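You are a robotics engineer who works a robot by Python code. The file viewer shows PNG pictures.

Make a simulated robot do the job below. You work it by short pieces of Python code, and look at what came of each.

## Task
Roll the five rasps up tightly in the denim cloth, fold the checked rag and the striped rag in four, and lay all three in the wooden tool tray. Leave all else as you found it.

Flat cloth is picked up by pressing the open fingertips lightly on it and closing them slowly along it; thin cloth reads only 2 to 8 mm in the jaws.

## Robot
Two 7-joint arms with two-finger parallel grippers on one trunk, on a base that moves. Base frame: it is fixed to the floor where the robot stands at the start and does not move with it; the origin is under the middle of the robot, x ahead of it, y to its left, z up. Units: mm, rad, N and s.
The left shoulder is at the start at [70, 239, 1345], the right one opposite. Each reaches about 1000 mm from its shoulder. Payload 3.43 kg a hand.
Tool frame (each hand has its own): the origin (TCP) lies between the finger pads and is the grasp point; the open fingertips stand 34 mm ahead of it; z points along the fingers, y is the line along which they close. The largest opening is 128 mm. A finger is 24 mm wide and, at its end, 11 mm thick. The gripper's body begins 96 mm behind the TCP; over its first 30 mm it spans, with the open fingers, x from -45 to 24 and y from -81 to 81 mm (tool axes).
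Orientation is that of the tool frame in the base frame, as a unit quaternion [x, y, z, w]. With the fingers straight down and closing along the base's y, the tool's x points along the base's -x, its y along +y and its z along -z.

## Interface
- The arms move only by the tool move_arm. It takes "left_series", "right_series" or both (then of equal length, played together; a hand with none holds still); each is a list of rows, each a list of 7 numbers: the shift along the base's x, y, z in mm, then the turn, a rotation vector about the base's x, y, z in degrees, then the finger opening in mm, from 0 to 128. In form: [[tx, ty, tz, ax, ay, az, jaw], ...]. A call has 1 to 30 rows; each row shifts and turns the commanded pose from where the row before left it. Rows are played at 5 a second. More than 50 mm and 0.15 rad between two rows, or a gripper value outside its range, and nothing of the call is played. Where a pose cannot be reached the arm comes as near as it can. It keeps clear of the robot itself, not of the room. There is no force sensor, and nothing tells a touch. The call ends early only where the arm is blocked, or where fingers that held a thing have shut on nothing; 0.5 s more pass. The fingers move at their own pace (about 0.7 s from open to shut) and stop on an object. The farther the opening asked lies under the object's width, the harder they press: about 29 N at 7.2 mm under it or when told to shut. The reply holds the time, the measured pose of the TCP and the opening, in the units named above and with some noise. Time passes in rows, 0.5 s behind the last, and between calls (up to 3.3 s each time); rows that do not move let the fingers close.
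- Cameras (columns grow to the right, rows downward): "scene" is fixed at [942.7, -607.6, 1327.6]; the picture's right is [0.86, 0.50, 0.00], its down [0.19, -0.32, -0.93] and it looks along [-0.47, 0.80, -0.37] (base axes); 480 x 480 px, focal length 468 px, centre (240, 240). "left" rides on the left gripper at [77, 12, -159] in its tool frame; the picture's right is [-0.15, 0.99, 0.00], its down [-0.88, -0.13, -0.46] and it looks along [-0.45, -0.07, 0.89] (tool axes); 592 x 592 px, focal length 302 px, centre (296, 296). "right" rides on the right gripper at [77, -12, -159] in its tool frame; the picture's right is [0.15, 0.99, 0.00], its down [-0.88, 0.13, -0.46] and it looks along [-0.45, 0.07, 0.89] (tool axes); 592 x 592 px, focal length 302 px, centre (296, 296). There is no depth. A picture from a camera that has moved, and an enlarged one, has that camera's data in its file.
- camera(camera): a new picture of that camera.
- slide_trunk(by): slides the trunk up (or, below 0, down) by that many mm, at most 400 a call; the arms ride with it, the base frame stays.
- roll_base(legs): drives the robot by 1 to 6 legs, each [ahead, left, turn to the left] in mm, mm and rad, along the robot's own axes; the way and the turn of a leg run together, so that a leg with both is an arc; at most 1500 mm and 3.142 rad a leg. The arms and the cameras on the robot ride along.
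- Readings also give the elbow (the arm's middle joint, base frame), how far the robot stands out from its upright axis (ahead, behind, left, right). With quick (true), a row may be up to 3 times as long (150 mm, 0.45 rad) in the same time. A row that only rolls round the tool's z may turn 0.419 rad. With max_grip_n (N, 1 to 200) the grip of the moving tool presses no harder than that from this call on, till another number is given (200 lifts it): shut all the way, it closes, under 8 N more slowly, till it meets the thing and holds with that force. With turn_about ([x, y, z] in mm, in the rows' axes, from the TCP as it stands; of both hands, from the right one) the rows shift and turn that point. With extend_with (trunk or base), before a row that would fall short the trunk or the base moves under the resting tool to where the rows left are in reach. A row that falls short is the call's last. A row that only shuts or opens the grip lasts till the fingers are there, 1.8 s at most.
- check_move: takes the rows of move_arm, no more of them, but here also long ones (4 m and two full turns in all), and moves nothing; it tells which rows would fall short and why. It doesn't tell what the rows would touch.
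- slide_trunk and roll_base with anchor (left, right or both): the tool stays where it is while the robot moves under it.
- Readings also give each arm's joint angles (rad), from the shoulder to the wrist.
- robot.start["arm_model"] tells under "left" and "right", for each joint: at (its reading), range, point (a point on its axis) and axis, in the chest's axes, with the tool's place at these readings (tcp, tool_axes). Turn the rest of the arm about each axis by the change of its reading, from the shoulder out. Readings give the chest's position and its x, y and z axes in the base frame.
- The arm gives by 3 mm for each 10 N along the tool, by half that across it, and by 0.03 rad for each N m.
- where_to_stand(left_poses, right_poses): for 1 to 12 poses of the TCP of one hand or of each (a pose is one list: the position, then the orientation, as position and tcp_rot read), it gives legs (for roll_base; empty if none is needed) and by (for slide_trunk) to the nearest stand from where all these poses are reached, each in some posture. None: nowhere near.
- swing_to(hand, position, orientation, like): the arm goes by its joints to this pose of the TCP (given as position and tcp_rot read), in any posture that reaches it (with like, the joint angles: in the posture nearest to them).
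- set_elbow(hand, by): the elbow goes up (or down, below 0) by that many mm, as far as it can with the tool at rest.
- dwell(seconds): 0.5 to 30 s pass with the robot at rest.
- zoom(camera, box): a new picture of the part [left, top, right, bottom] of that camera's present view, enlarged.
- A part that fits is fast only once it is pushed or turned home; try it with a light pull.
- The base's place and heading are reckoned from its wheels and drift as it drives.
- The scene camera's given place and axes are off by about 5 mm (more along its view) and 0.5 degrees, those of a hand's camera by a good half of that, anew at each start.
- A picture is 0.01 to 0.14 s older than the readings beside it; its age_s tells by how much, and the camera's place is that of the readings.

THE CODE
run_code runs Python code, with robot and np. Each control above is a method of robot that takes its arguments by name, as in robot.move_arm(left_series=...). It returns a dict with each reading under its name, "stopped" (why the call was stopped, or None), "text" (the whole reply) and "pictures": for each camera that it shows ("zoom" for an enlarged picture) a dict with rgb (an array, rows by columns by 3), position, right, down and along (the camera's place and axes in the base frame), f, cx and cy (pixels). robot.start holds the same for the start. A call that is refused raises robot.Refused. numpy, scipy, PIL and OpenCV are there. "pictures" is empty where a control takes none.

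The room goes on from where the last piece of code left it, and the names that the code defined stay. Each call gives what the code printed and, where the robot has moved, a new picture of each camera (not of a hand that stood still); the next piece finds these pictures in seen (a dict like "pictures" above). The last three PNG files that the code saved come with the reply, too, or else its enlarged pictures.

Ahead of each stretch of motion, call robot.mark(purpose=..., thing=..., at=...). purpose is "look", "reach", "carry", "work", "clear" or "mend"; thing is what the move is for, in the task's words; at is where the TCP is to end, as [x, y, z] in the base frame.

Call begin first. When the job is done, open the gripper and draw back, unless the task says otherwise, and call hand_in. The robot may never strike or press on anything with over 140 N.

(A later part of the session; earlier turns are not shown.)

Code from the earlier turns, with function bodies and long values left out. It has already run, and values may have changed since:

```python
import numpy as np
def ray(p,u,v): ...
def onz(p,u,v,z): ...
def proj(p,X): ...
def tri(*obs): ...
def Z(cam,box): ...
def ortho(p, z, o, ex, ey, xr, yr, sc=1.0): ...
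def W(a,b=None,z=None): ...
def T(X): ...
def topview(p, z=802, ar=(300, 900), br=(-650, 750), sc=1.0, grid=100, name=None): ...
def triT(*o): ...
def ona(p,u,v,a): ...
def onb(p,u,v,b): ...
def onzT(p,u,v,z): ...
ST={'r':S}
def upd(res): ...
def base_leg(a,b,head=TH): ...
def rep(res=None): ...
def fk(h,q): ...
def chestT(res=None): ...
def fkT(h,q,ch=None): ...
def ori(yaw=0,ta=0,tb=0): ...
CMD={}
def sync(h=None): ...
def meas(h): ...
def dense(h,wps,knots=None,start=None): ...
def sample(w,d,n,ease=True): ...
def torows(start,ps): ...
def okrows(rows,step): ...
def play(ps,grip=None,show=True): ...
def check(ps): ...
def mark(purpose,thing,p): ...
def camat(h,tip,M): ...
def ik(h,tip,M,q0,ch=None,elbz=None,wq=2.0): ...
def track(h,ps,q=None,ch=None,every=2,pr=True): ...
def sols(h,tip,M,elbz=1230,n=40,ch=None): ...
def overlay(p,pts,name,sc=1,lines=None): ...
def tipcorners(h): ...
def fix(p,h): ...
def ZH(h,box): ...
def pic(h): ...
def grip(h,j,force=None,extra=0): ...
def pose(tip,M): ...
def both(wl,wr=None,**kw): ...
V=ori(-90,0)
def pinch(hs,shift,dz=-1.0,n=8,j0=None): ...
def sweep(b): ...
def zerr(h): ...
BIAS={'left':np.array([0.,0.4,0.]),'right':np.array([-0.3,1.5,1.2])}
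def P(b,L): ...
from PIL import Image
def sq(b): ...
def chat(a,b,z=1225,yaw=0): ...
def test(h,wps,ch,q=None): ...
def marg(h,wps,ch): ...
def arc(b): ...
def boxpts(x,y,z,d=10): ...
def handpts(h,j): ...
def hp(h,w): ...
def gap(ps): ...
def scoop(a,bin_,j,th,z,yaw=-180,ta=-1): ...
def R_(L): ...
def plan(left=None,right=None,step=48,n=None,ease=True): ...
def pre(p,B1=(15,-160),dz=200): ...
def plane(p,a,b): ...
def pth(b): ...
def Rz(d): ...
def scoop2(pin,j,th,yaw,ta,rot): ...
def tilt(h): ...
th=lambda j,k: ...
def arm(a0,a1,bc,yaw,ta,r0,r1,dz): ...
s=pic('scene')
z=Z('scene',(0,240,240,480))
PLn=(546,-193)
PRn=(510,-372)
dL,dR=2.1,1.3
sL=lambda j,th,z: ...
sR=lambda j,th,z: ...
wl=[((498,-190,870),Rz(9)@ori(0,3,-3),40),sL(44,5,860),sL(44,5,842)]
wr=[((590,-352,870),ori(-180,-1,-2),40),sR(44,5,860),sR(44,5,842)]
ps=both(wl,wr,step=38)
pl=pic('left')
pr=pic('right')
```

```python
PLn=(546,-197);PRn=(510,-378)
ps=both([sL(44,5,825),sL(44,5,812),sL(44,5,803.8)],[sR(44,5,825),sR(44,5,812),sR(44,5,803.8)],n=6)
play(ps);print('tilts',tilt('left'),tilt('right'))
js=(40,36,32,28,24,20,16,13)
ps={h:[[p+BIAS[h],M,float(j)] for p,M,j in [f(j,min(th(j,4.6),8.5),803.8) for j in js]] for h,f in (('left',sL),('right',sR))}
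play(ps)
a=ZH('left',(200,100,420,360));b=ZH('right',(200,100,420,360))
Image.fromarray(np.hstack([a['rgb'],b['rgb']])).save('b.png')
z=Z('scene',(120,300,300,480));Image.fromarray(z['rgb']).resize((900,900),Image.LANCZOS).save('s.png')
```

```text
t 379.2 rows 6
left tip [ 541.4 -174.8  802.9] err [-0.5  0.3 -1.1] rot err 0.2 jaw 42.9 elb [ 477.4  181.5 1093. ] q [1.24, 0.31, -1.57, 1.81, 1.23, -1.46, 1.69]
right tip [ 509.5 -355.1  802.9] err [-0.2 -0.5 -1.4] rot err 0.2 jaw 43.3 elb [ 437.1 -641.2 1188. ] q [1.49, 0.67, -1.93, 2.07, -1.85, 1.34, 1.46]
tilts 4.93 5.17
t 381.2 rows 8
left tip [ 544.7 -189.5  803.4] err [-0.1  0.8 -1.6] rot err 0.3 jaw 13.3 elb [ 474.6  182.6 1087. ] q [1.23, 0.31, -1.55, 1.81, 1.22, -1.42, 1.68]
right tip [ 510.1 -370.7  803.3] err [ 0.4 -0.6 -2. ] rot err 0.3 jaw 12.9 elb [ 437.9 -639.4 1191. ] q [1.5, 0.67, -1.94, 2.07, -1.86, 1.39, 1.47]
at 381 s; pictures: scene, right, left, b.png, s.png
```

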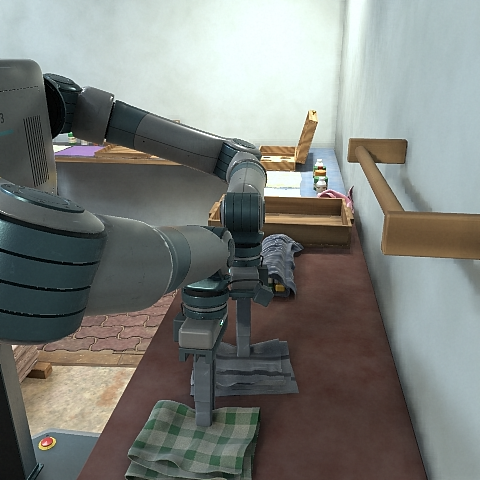

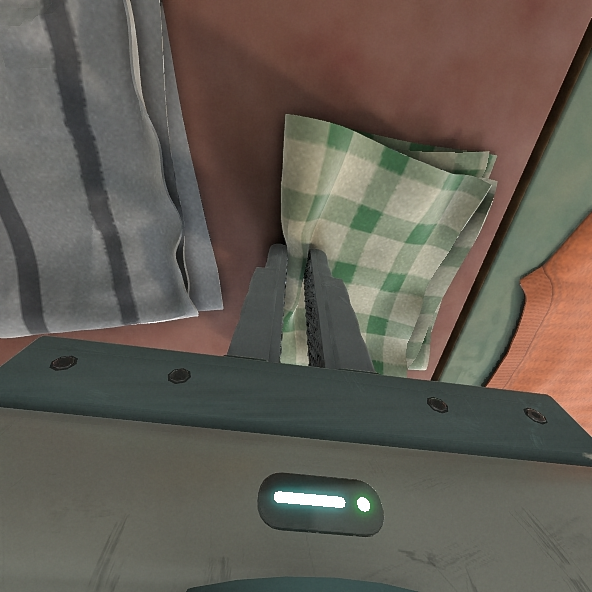

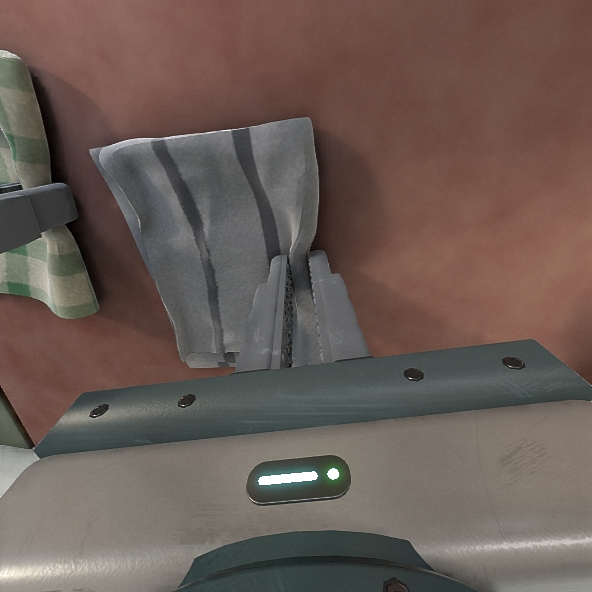

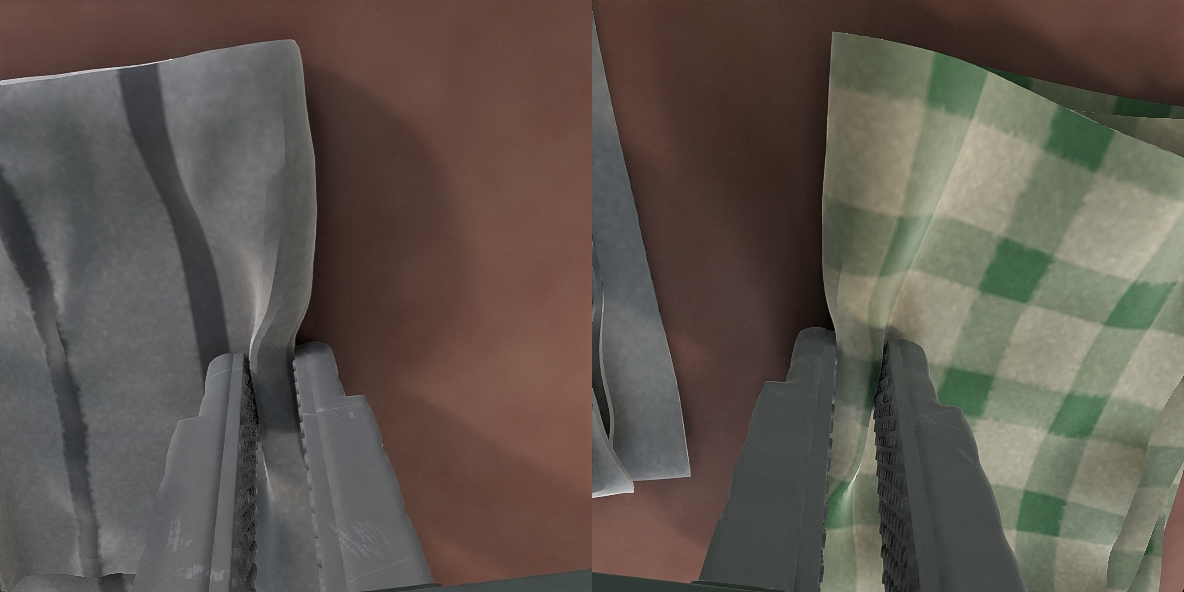

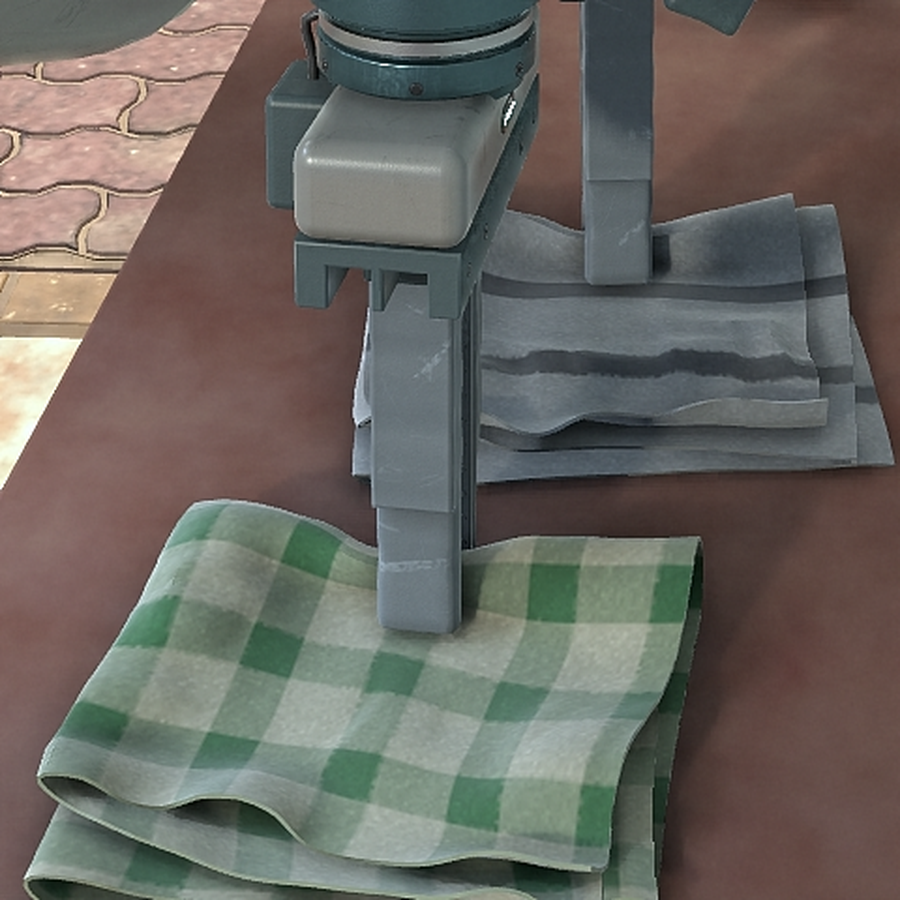

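```python
ps={h:[[CMD[h][0]+[0,d,0],CMD[h][1],j] for d,j in ((-2,9.),(-3.5,4.),(-4,0.),(-4,0.))] for h in ('left','right')}
play(ps)
a=ZH('left',(200,100,420,360));b=ZH('right',(200,100,420,360))
Image.fromarray(np.hstack([a['rgb'],b['rgb']])).save('b.png')
```

```text
t 382.6 rows 4
left tip [ 544.6 -193.5  803.5] err [-0.2  0.8 -1.5] rot err 0.2 jaw 10.6 elb [ 475.3  179.1 1086. ] q [1.23, 0.3, -1.55, 1.8, 1.21, -1.42, 1.68]
right tip [ 509.9 -374.5  803.2] err [ 0.2 -0.5 -2.2] rot err 0.2 jaw 10.6 elb [ 436.4 -643.1 1191. ] q [1.5, 0.68, -1.94, 2.07, -1.86, 1.38, 1.46]
at 383 s; pictures: scene, right, left, b.png
```

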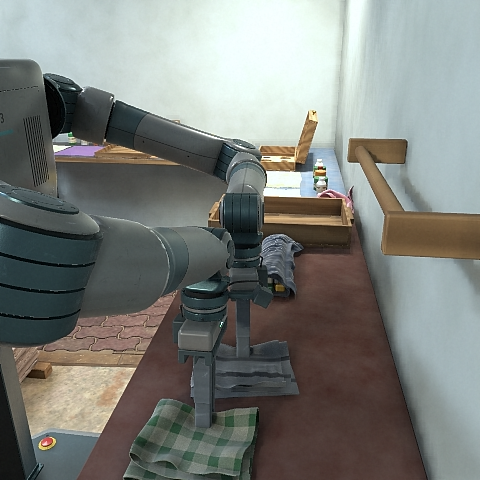

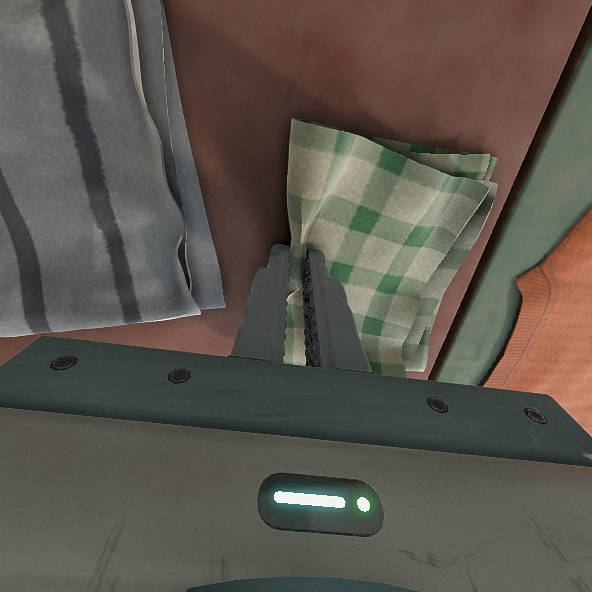

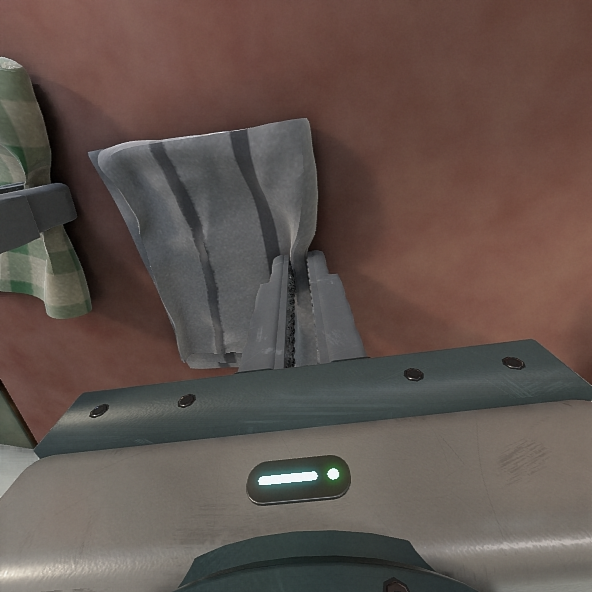

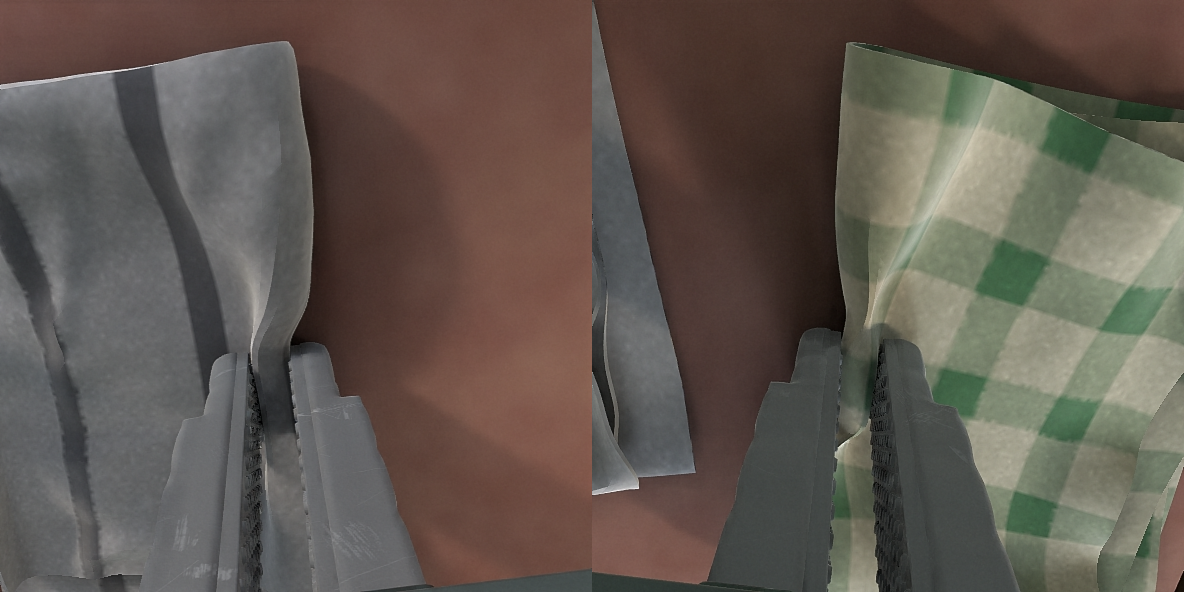

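```python
mark('carry','checked rag and striped rag',(520,-400,940))
wl=[((547,-203,830),Rz(11)@ori(0,0,-8),0),((550,-222,880),Rz(10)@ori(0,0,-5),0),((548,-226,945),Rz(7)@ori(0,0,0),0)]
wr=[((510,-384,830),ori(-180,0,-8),0),((510,-403,880),ori(-180,0,-5),0),((512,-406,945),ori(-180,0,0),0)]
ps=both(wl,wr,step=18);print(min(gap(ps)));play(ps)
z=Z('scene',(100,260,320,480));Image.fromarray(z['rgb']).resize((960,960),Image.LANCZOS).save('s.png')
```

```text
41
t 385.2 rows 11
left tip [ 548.  -225.8  942.9] err [ 0.  -0.2 -2.1] rot err 0.1 jaw 10.3 elb [ 508.7  111.  1181. ] q [1.46, 0.14, -1.46, 1.72, 1.47, -1.68, 1.69]
right tip [ 511.6 -405.3  943.7] err [-0.1 -0.8 -2.5] rot err 0.3 jaw 10.3 elb [ 376.6 -711.3 1266. ] q [1.73, 0.89, -1.81, 2.17, -1.55, 1.42, 1.26]
at 385 s; pictures: scene, right, left, s.png
```

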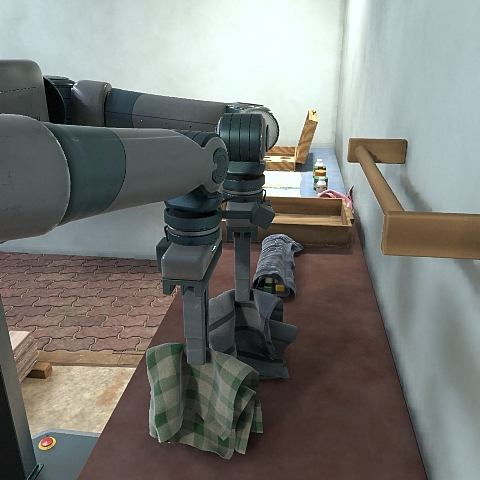

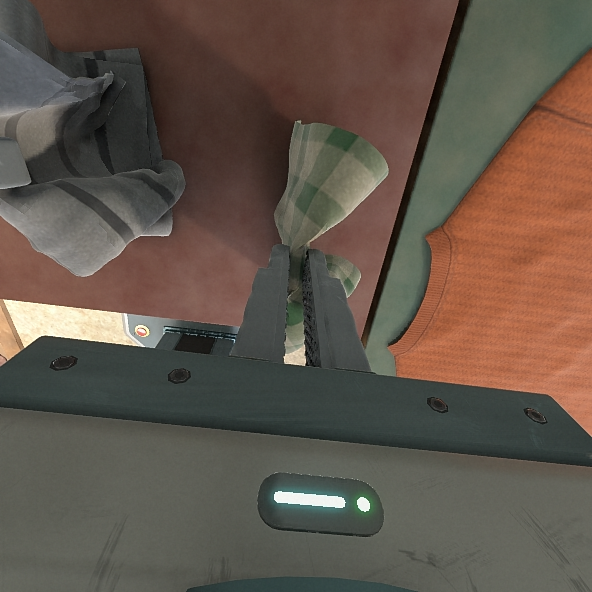

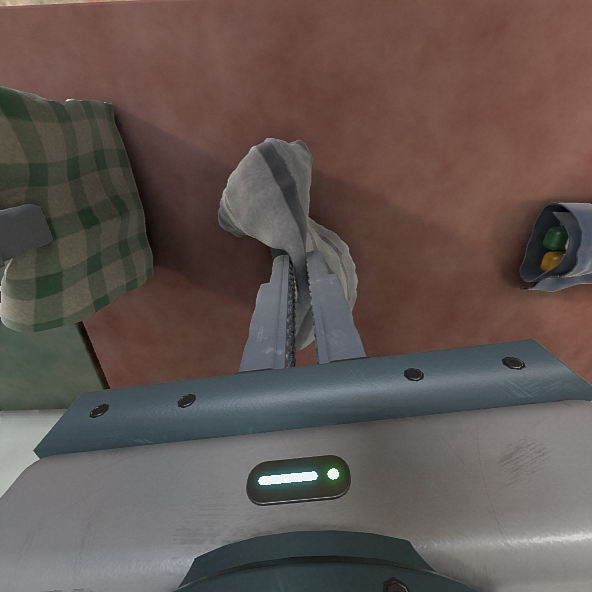

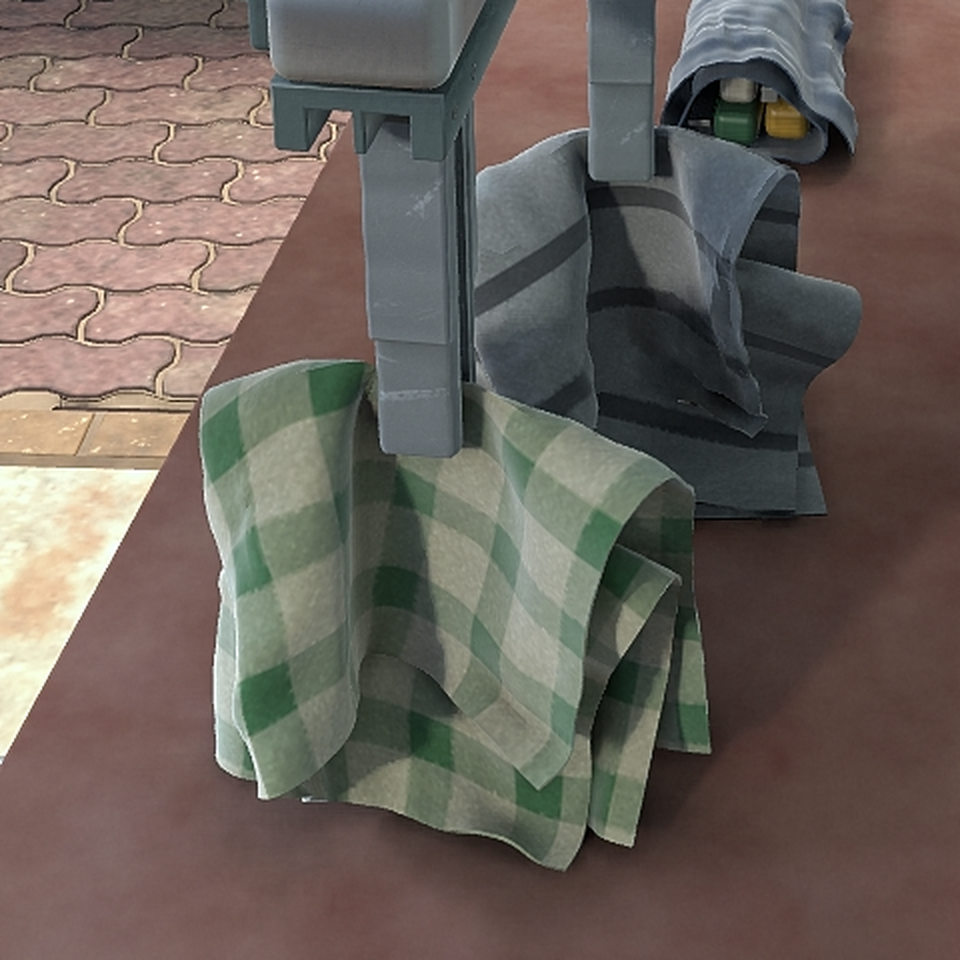

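```python
z=Z('scene',(200,280,310,390));Image.fromarray(z['rgb']).resize((960,960),Image.LANCZOS).save('s.png')
b=ZH('right',(0,0,280,300));Image.fromarray(b['rgb']).resize((900,900),Image.LANCZOS).save('r.png')
a=ZH('left',(0,60,380,380));Image.fromarray(a['rgb']).resize((1000,1000),Image.LANCZOS).save('l.png')
```

```text
at 386 s; pictures: s.png, r.png, l.png
```

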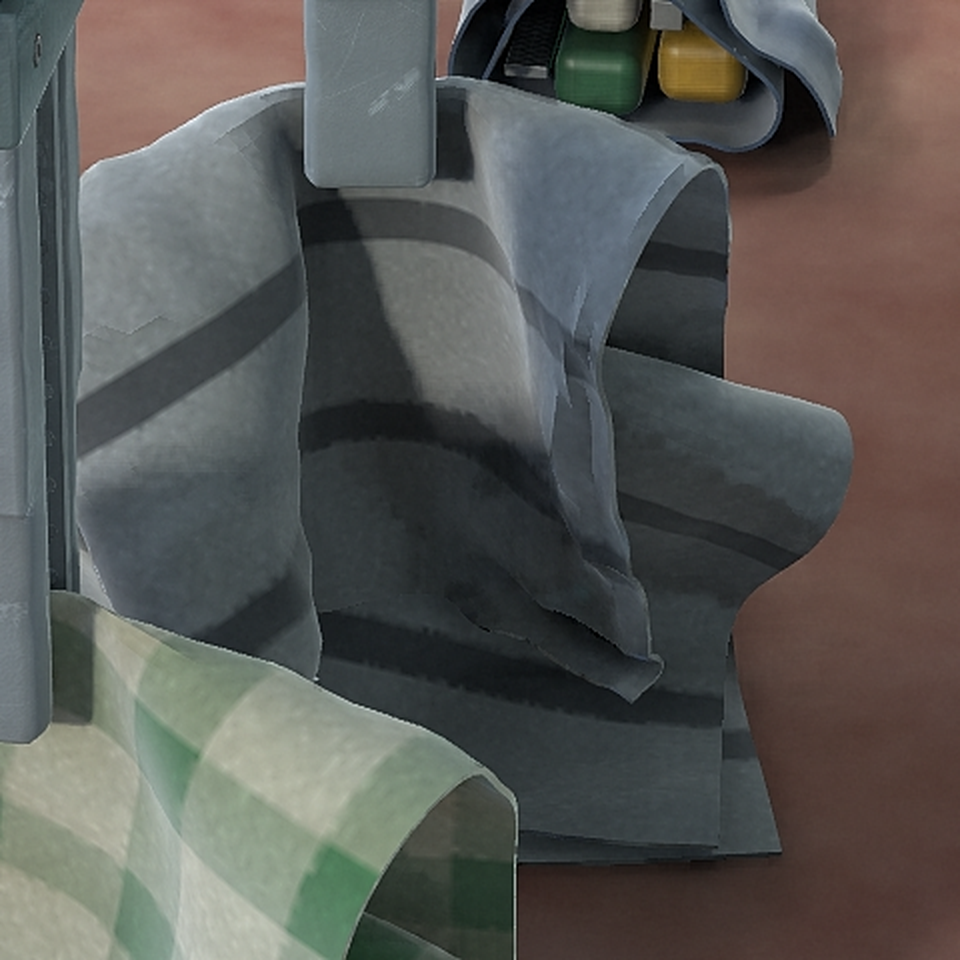

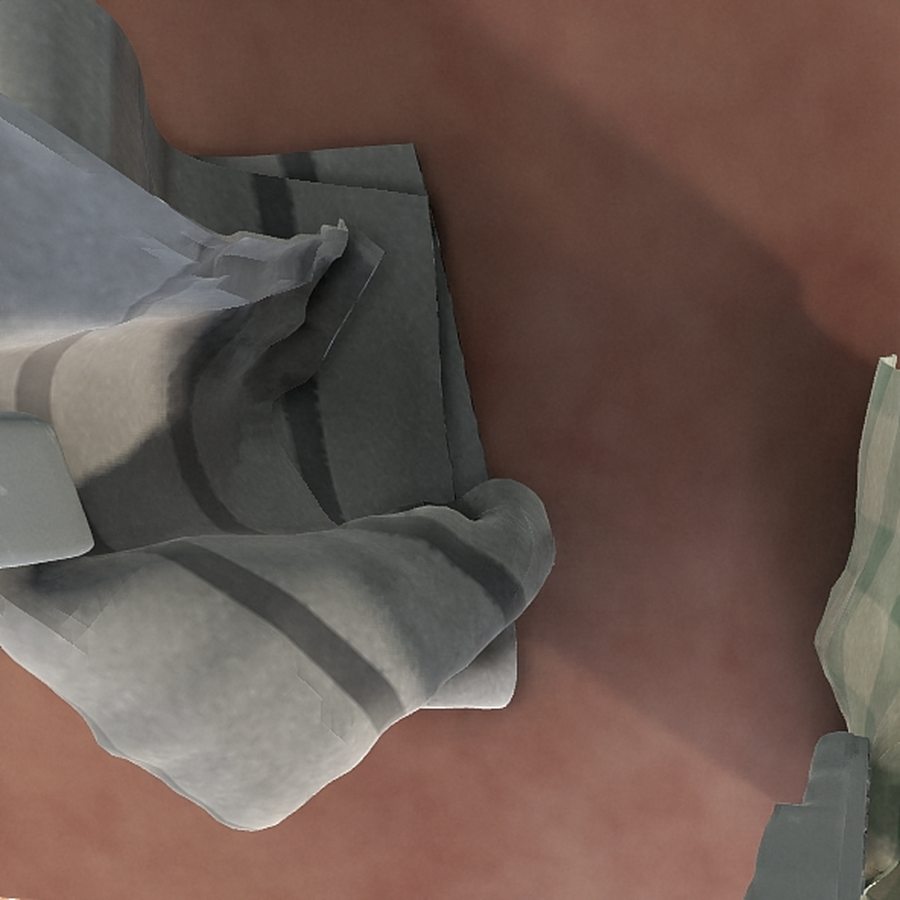

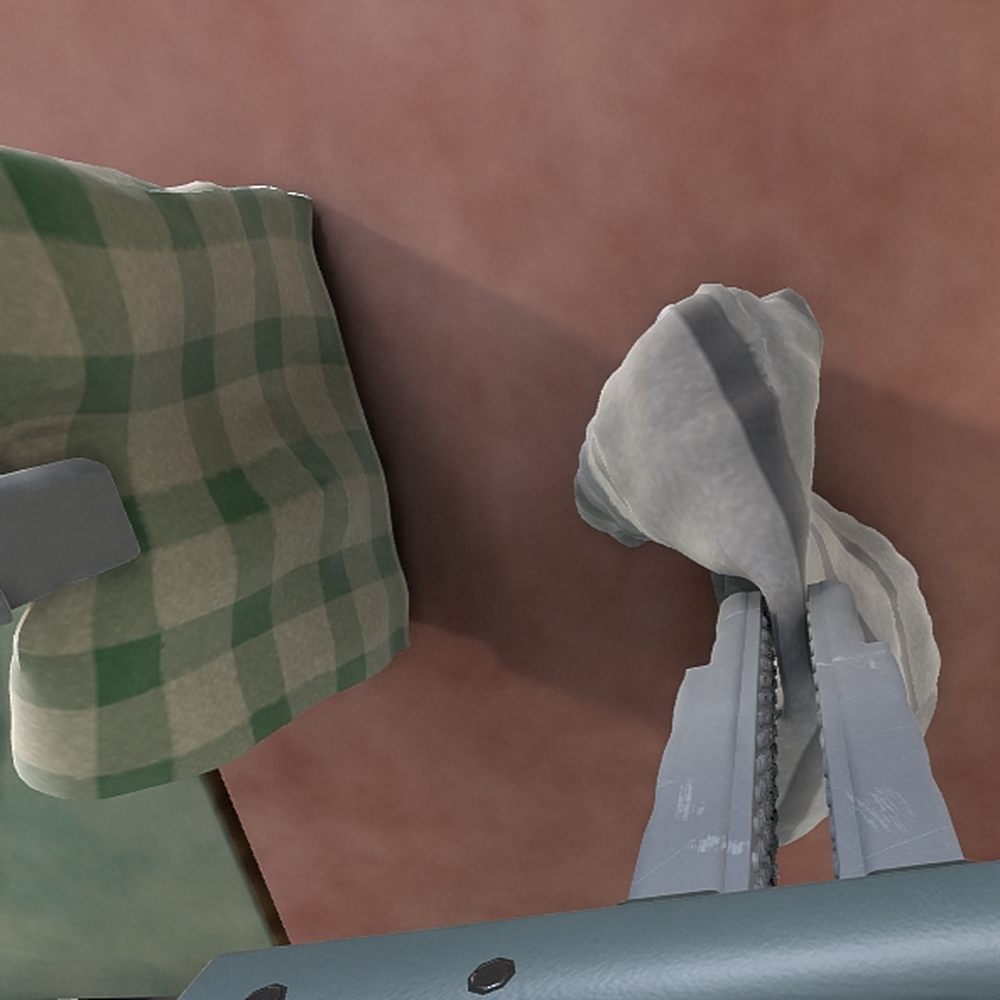

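```python
mark('mend','checked rag and striped rag',(510,-375,812))
wl=[((549,-226,938),Rz(9)@ori(0,0,-3),0),((550,-222,900),Rz(11)@ori(0,0,-8),0),((549,-210,855),Rz(11)@ori(0,0,-12),0),((545,-190,812),Rz(11)@ori(0,0,-14),0)]
wr=[((512,-470,938),ori(-180,0,-5),0),((511,-452,900),ori(-180,0,-10),0),((510,-415,853),ori(-180,0,-13),0),((510,-376,812),ori(-180,0,-14),0)]
ps=both(wl,wr,step=18);print(min(gap(ps)));check(ps);play(ps)
z=Z('scene',(120,300,300,480));Image.fromarray(z['rgb']).resize((960,960),Image.LANCZOS).save('s.png')
```

```text
43
18 rows: every row is in reach
t 390.4 rows 18
left tip [ 545.2 -189.7  811. ] err [ 0.2 -0.1 -1. ] rot err 0.6 jaw 10.3 elb [ 464.9  206.2 1079. ] q [1.2, 0.37, -1.51, 1.86, 1.19, -1.35, 1.66]
right tip [ 509.9 -375.2  811.3] err [ 0.2 -0.7 -1.9] rot err 0.2 jaw 10.3 elb [ 451.4 -620.1 1196. ] q [1.52, 0.61, -1.96, 2.06, -1.83, 1.48, 1.5]
at 390 s; pictures: scene, right, left, s.png
```

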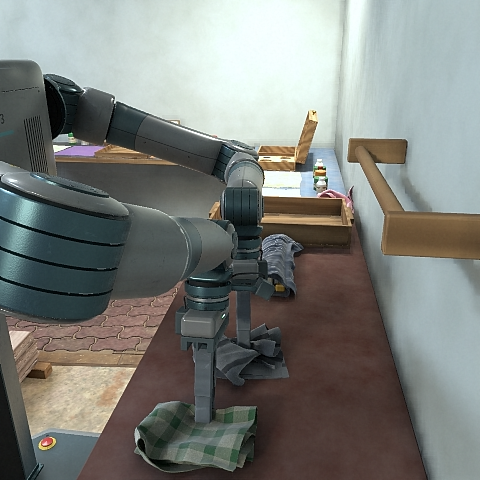

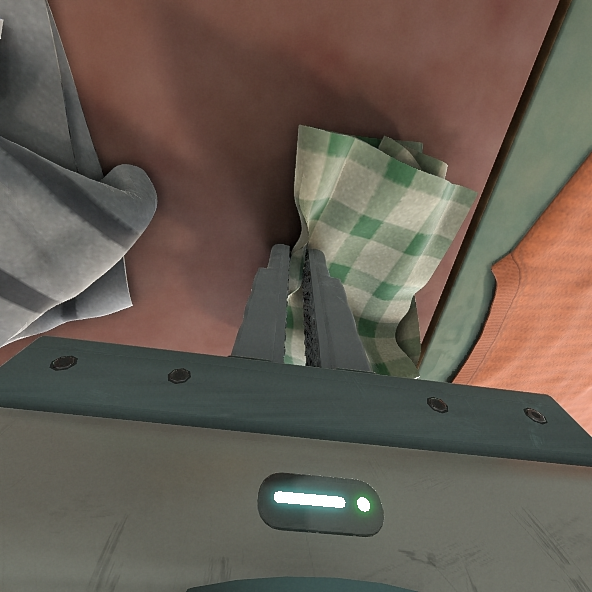

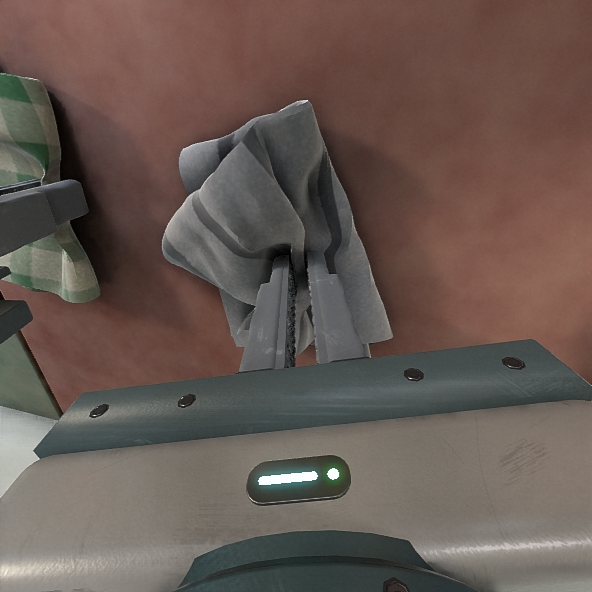

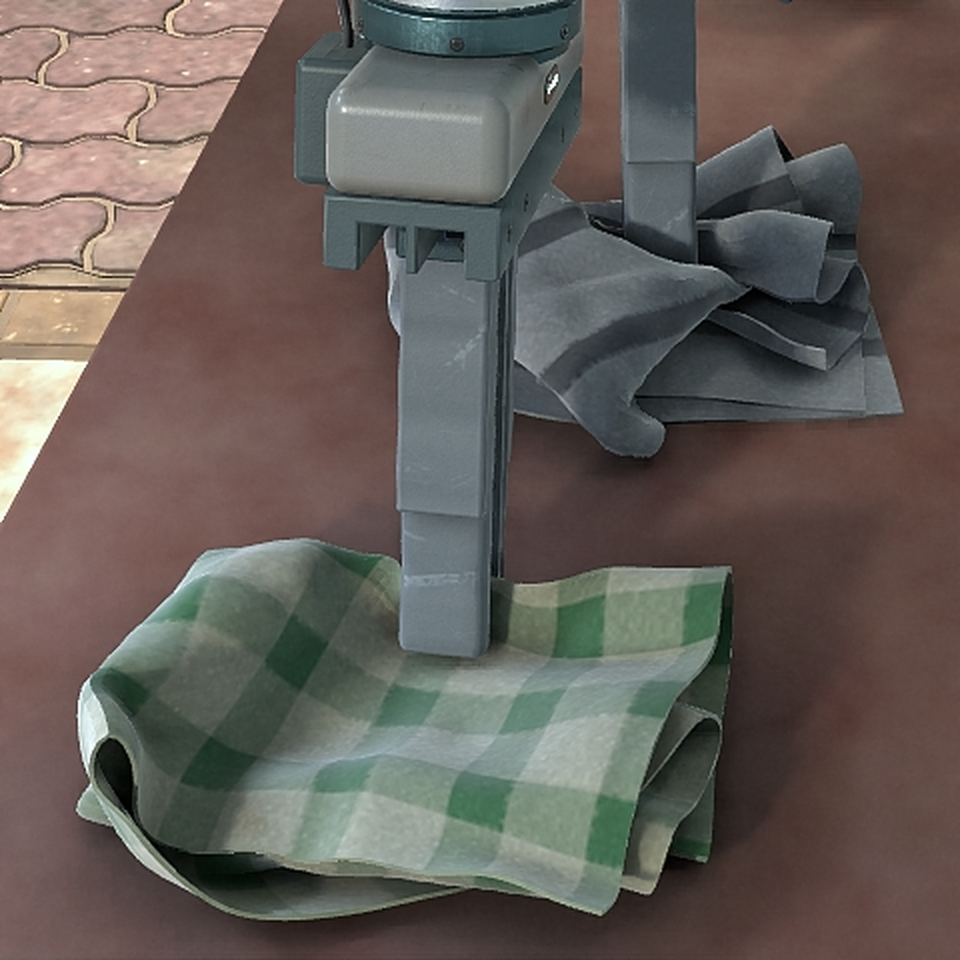

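```python
pl=pic('left');pr=pic('right')
topview(pl,z=815,ar=(420,680),br=(-330,-70),sc=3.6,grid=20,name='l.png')
topview(pr,z=815,ar=(400,660),br=(-520,-200),sc=3.2,grid=20,name='r.png')
z=Z('scene',(200,305,300,405));Image.fromarray(z['rgb']).resize((960,960),Image.LANCZOS).save('s.png')
```

```text
at 390 s; pictures: l.png, r.png, s.png
```

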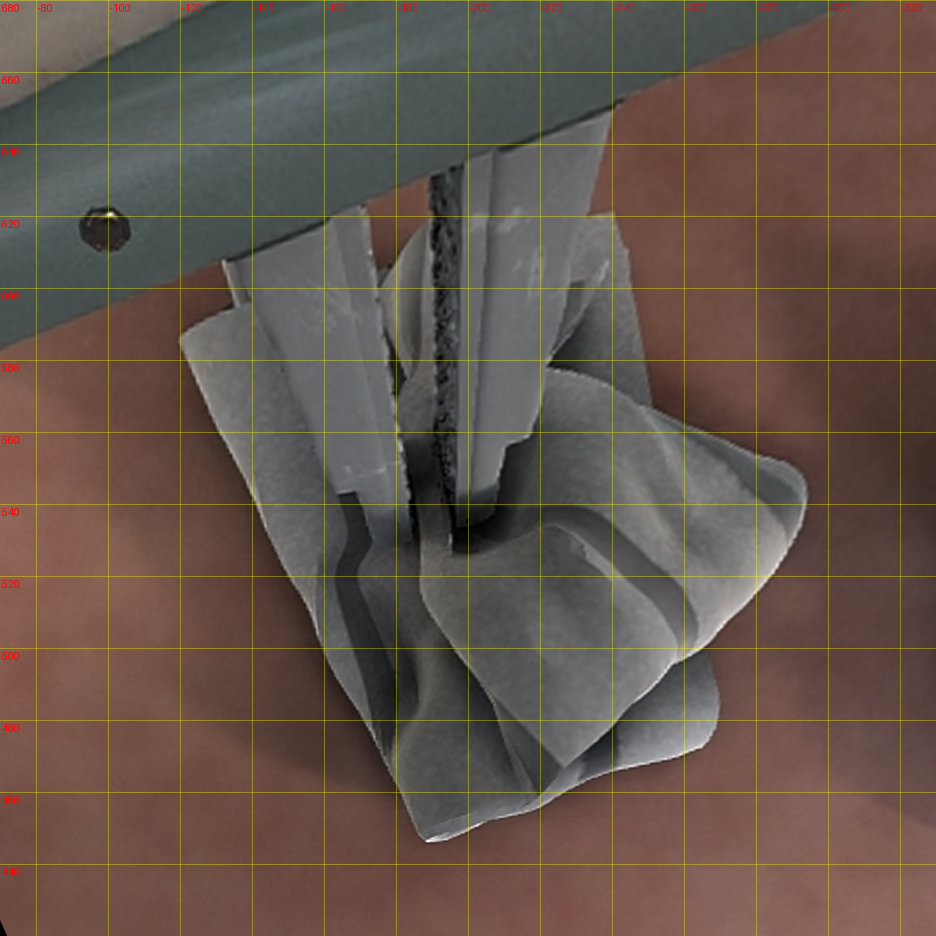

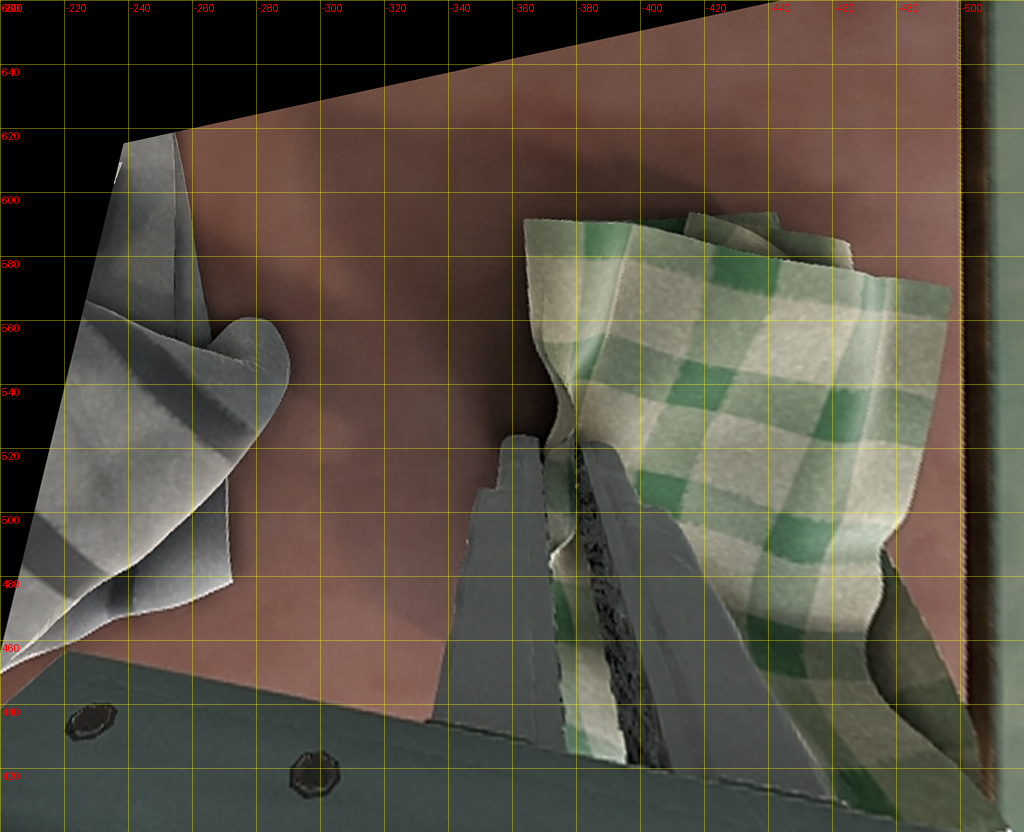

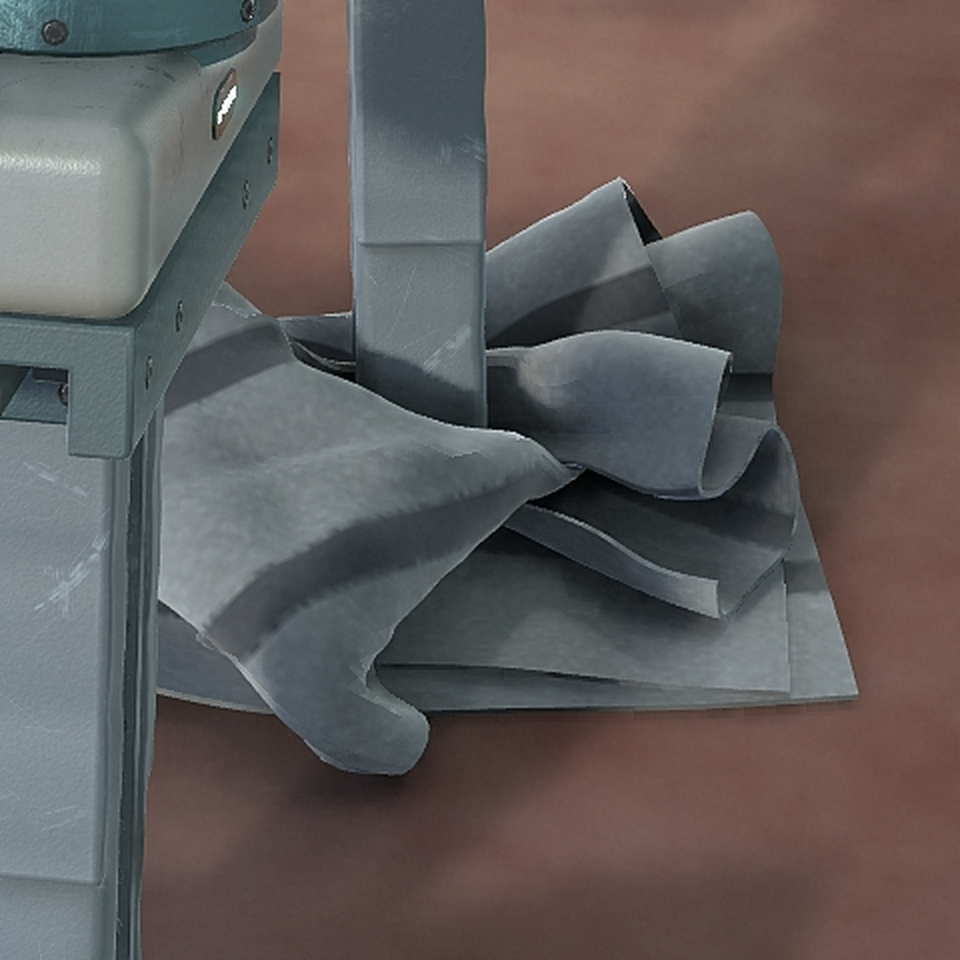

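```python
wl=[((540,-180,836),Rz(14)@ori(0,0,-14),0),((528,-150,842),Rz(18)@ori(0,0,-16),0),((516,-122,830),Rz(22)@ori(0,0,-18),0),((511,-108,820),Rz(22)@ori(0,0,-18),0)]
wr=[((510,-400,850),ori(-180,0,-10),0),((510,-425,900),ori(-180,0,-5),0),((510,-440,950),ori(-180,0,0),0),((510,-440,985),ori(-180,0,0),0)]
ps=both(wl,wr,step=22);print(min(gap(ps)));play(ps)
pl=pic('left');pr=pic('right')
topview(pl,z=815,ar=(400,660),br=(-300,-40),sc=3.6,grid=20,name='l.png')
z=Z('scene',(110,260,330,480));Image.fromarray(z['rgb']).resize((960,960),Image.LANCZOS).save('s.png')
```

```text
50
t 393.0 rows 11
left tip [ 510.8 -107.6  818.1] err [-0.2 -0.  -1.9] rot err 0.4 jaw 10.3 elb [ 416.5  303.2 1073. ] q [1.14, 0.62, -1.48, 2.13, 1.09, -1.32, 1.87]
right tip [ 509.5 -438.9  983.9] err [-0.2 -0.4 -2.3] rot err 0.3 jaw 10.3 elb [ 345.9 -735.4 1278. ] q [1.8, 0.98, -1.76, 2.17, -1.48, 1.5, 1.18]
at 394 s; pictures: scene, right, left, l.png, s.png
```

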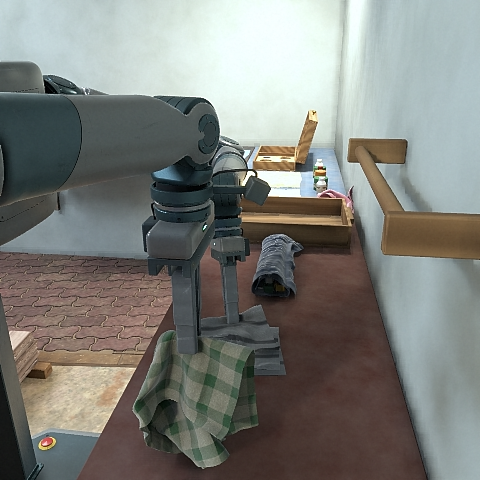

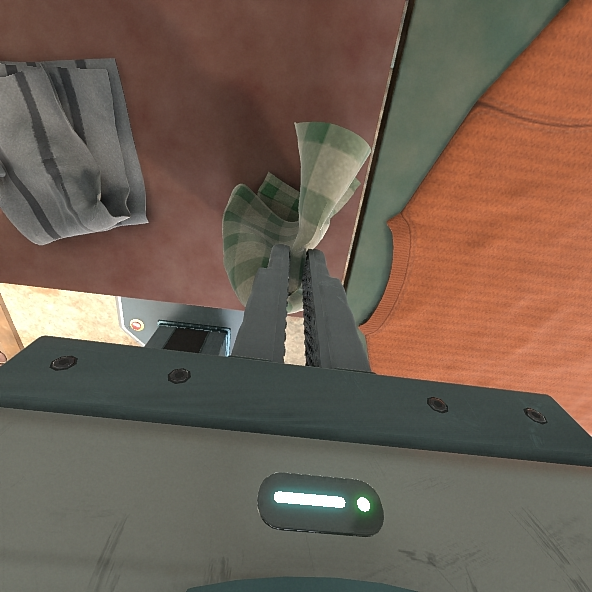

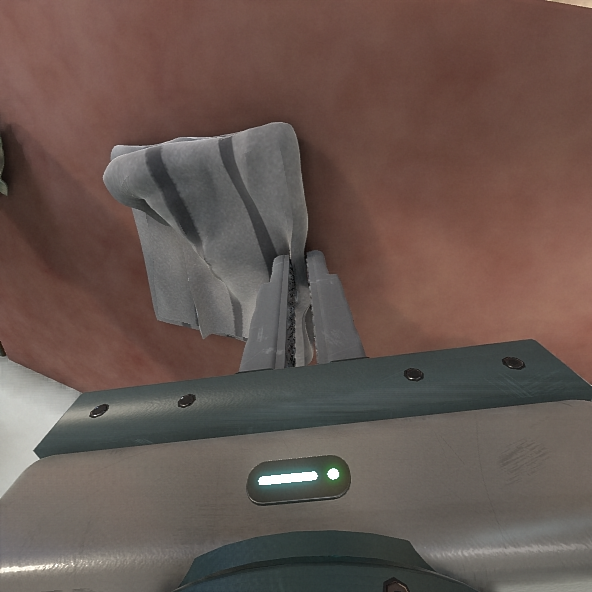

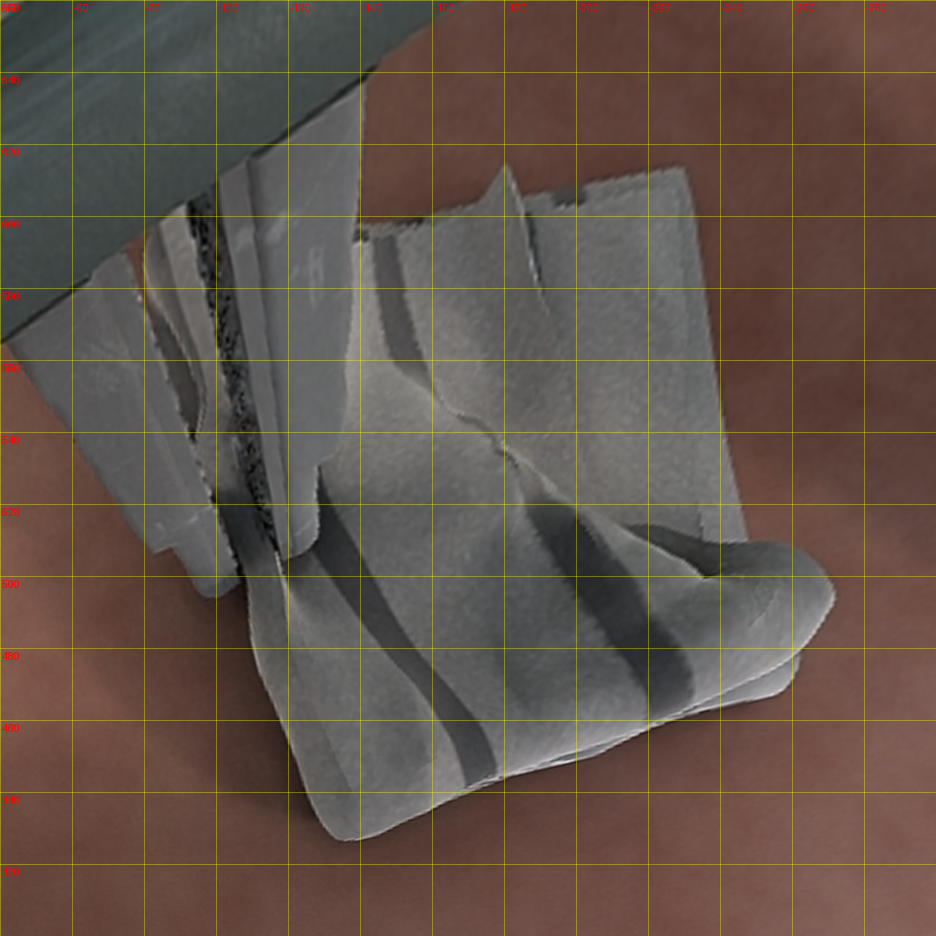

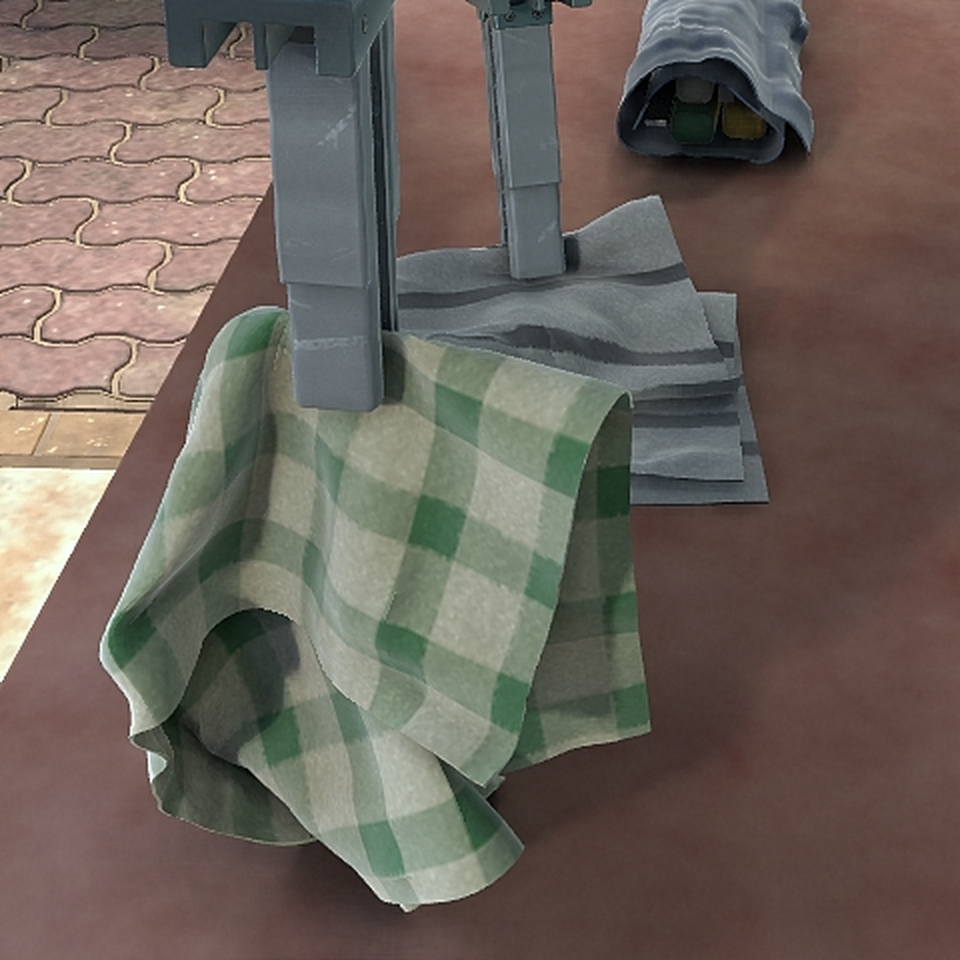

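```python
mark('mend','checked rag and striped rag',(585,-365,812))
wl=[((510,-85,816),Rz(17)@ori(0,0,-16),0),((512,-60,815),Rz(11)@ori(0,0,-14),0),((516,-38,814),Rz(6)@ori(0,0,-12),0),((520,-22,813),Rz(3)@ori(0,0,-10),0)]
wr=[((480,-490,1000),ori(-180,0,-3),0),((510,-475,935),ori(-180,0,-8),0),((552,-420,865),ori(-180,0,-12),0),((585,-362,814),ori(-180,0,-14),0)]
ps=both(wl,wr,step=26);print(min(gap(ps)));check(ps);play(ps)
pl=pic('left');pr=pic('right')
topview(pl,z=812,ar=(400,660),br=(-220,40),sc=3.6,grid=20,name='l.png')
topview(pr,z=808,ar=(420,720),br=(-540,-280),sc=3.2,grid=20,name='r.png')
z=Z('scene',(130,270,340,480));Image.fromarray(z['rgb']).resize((960,960),Image.LANCZOS).save('s.png')
```

```text
191
19 rows: every row is in reach
t 398.8 rows 19
left tip [520.6 -21.8 810.5] err [ 0.6 -0.2 -2.5] rot err 0.2 jaw 10.3 elb [ 401.3  342.1 1108. ] q [1.21, 0.73, -1.53, 2.05, 1.27, -1.34, 1.37]
right tip [ 584.8 -360.6  813.3] err [ 0.1 -0.1 -1.9] rot err 0.4 jaw 10.3 elb [ 467.4 -592.1 1198. ] q [1.52, 0.54, -1.92, 1.82, -1.77, 1.45, 1.33]
at 399 s; pictures: scene, right, left, l.png, r.png, s.png
```

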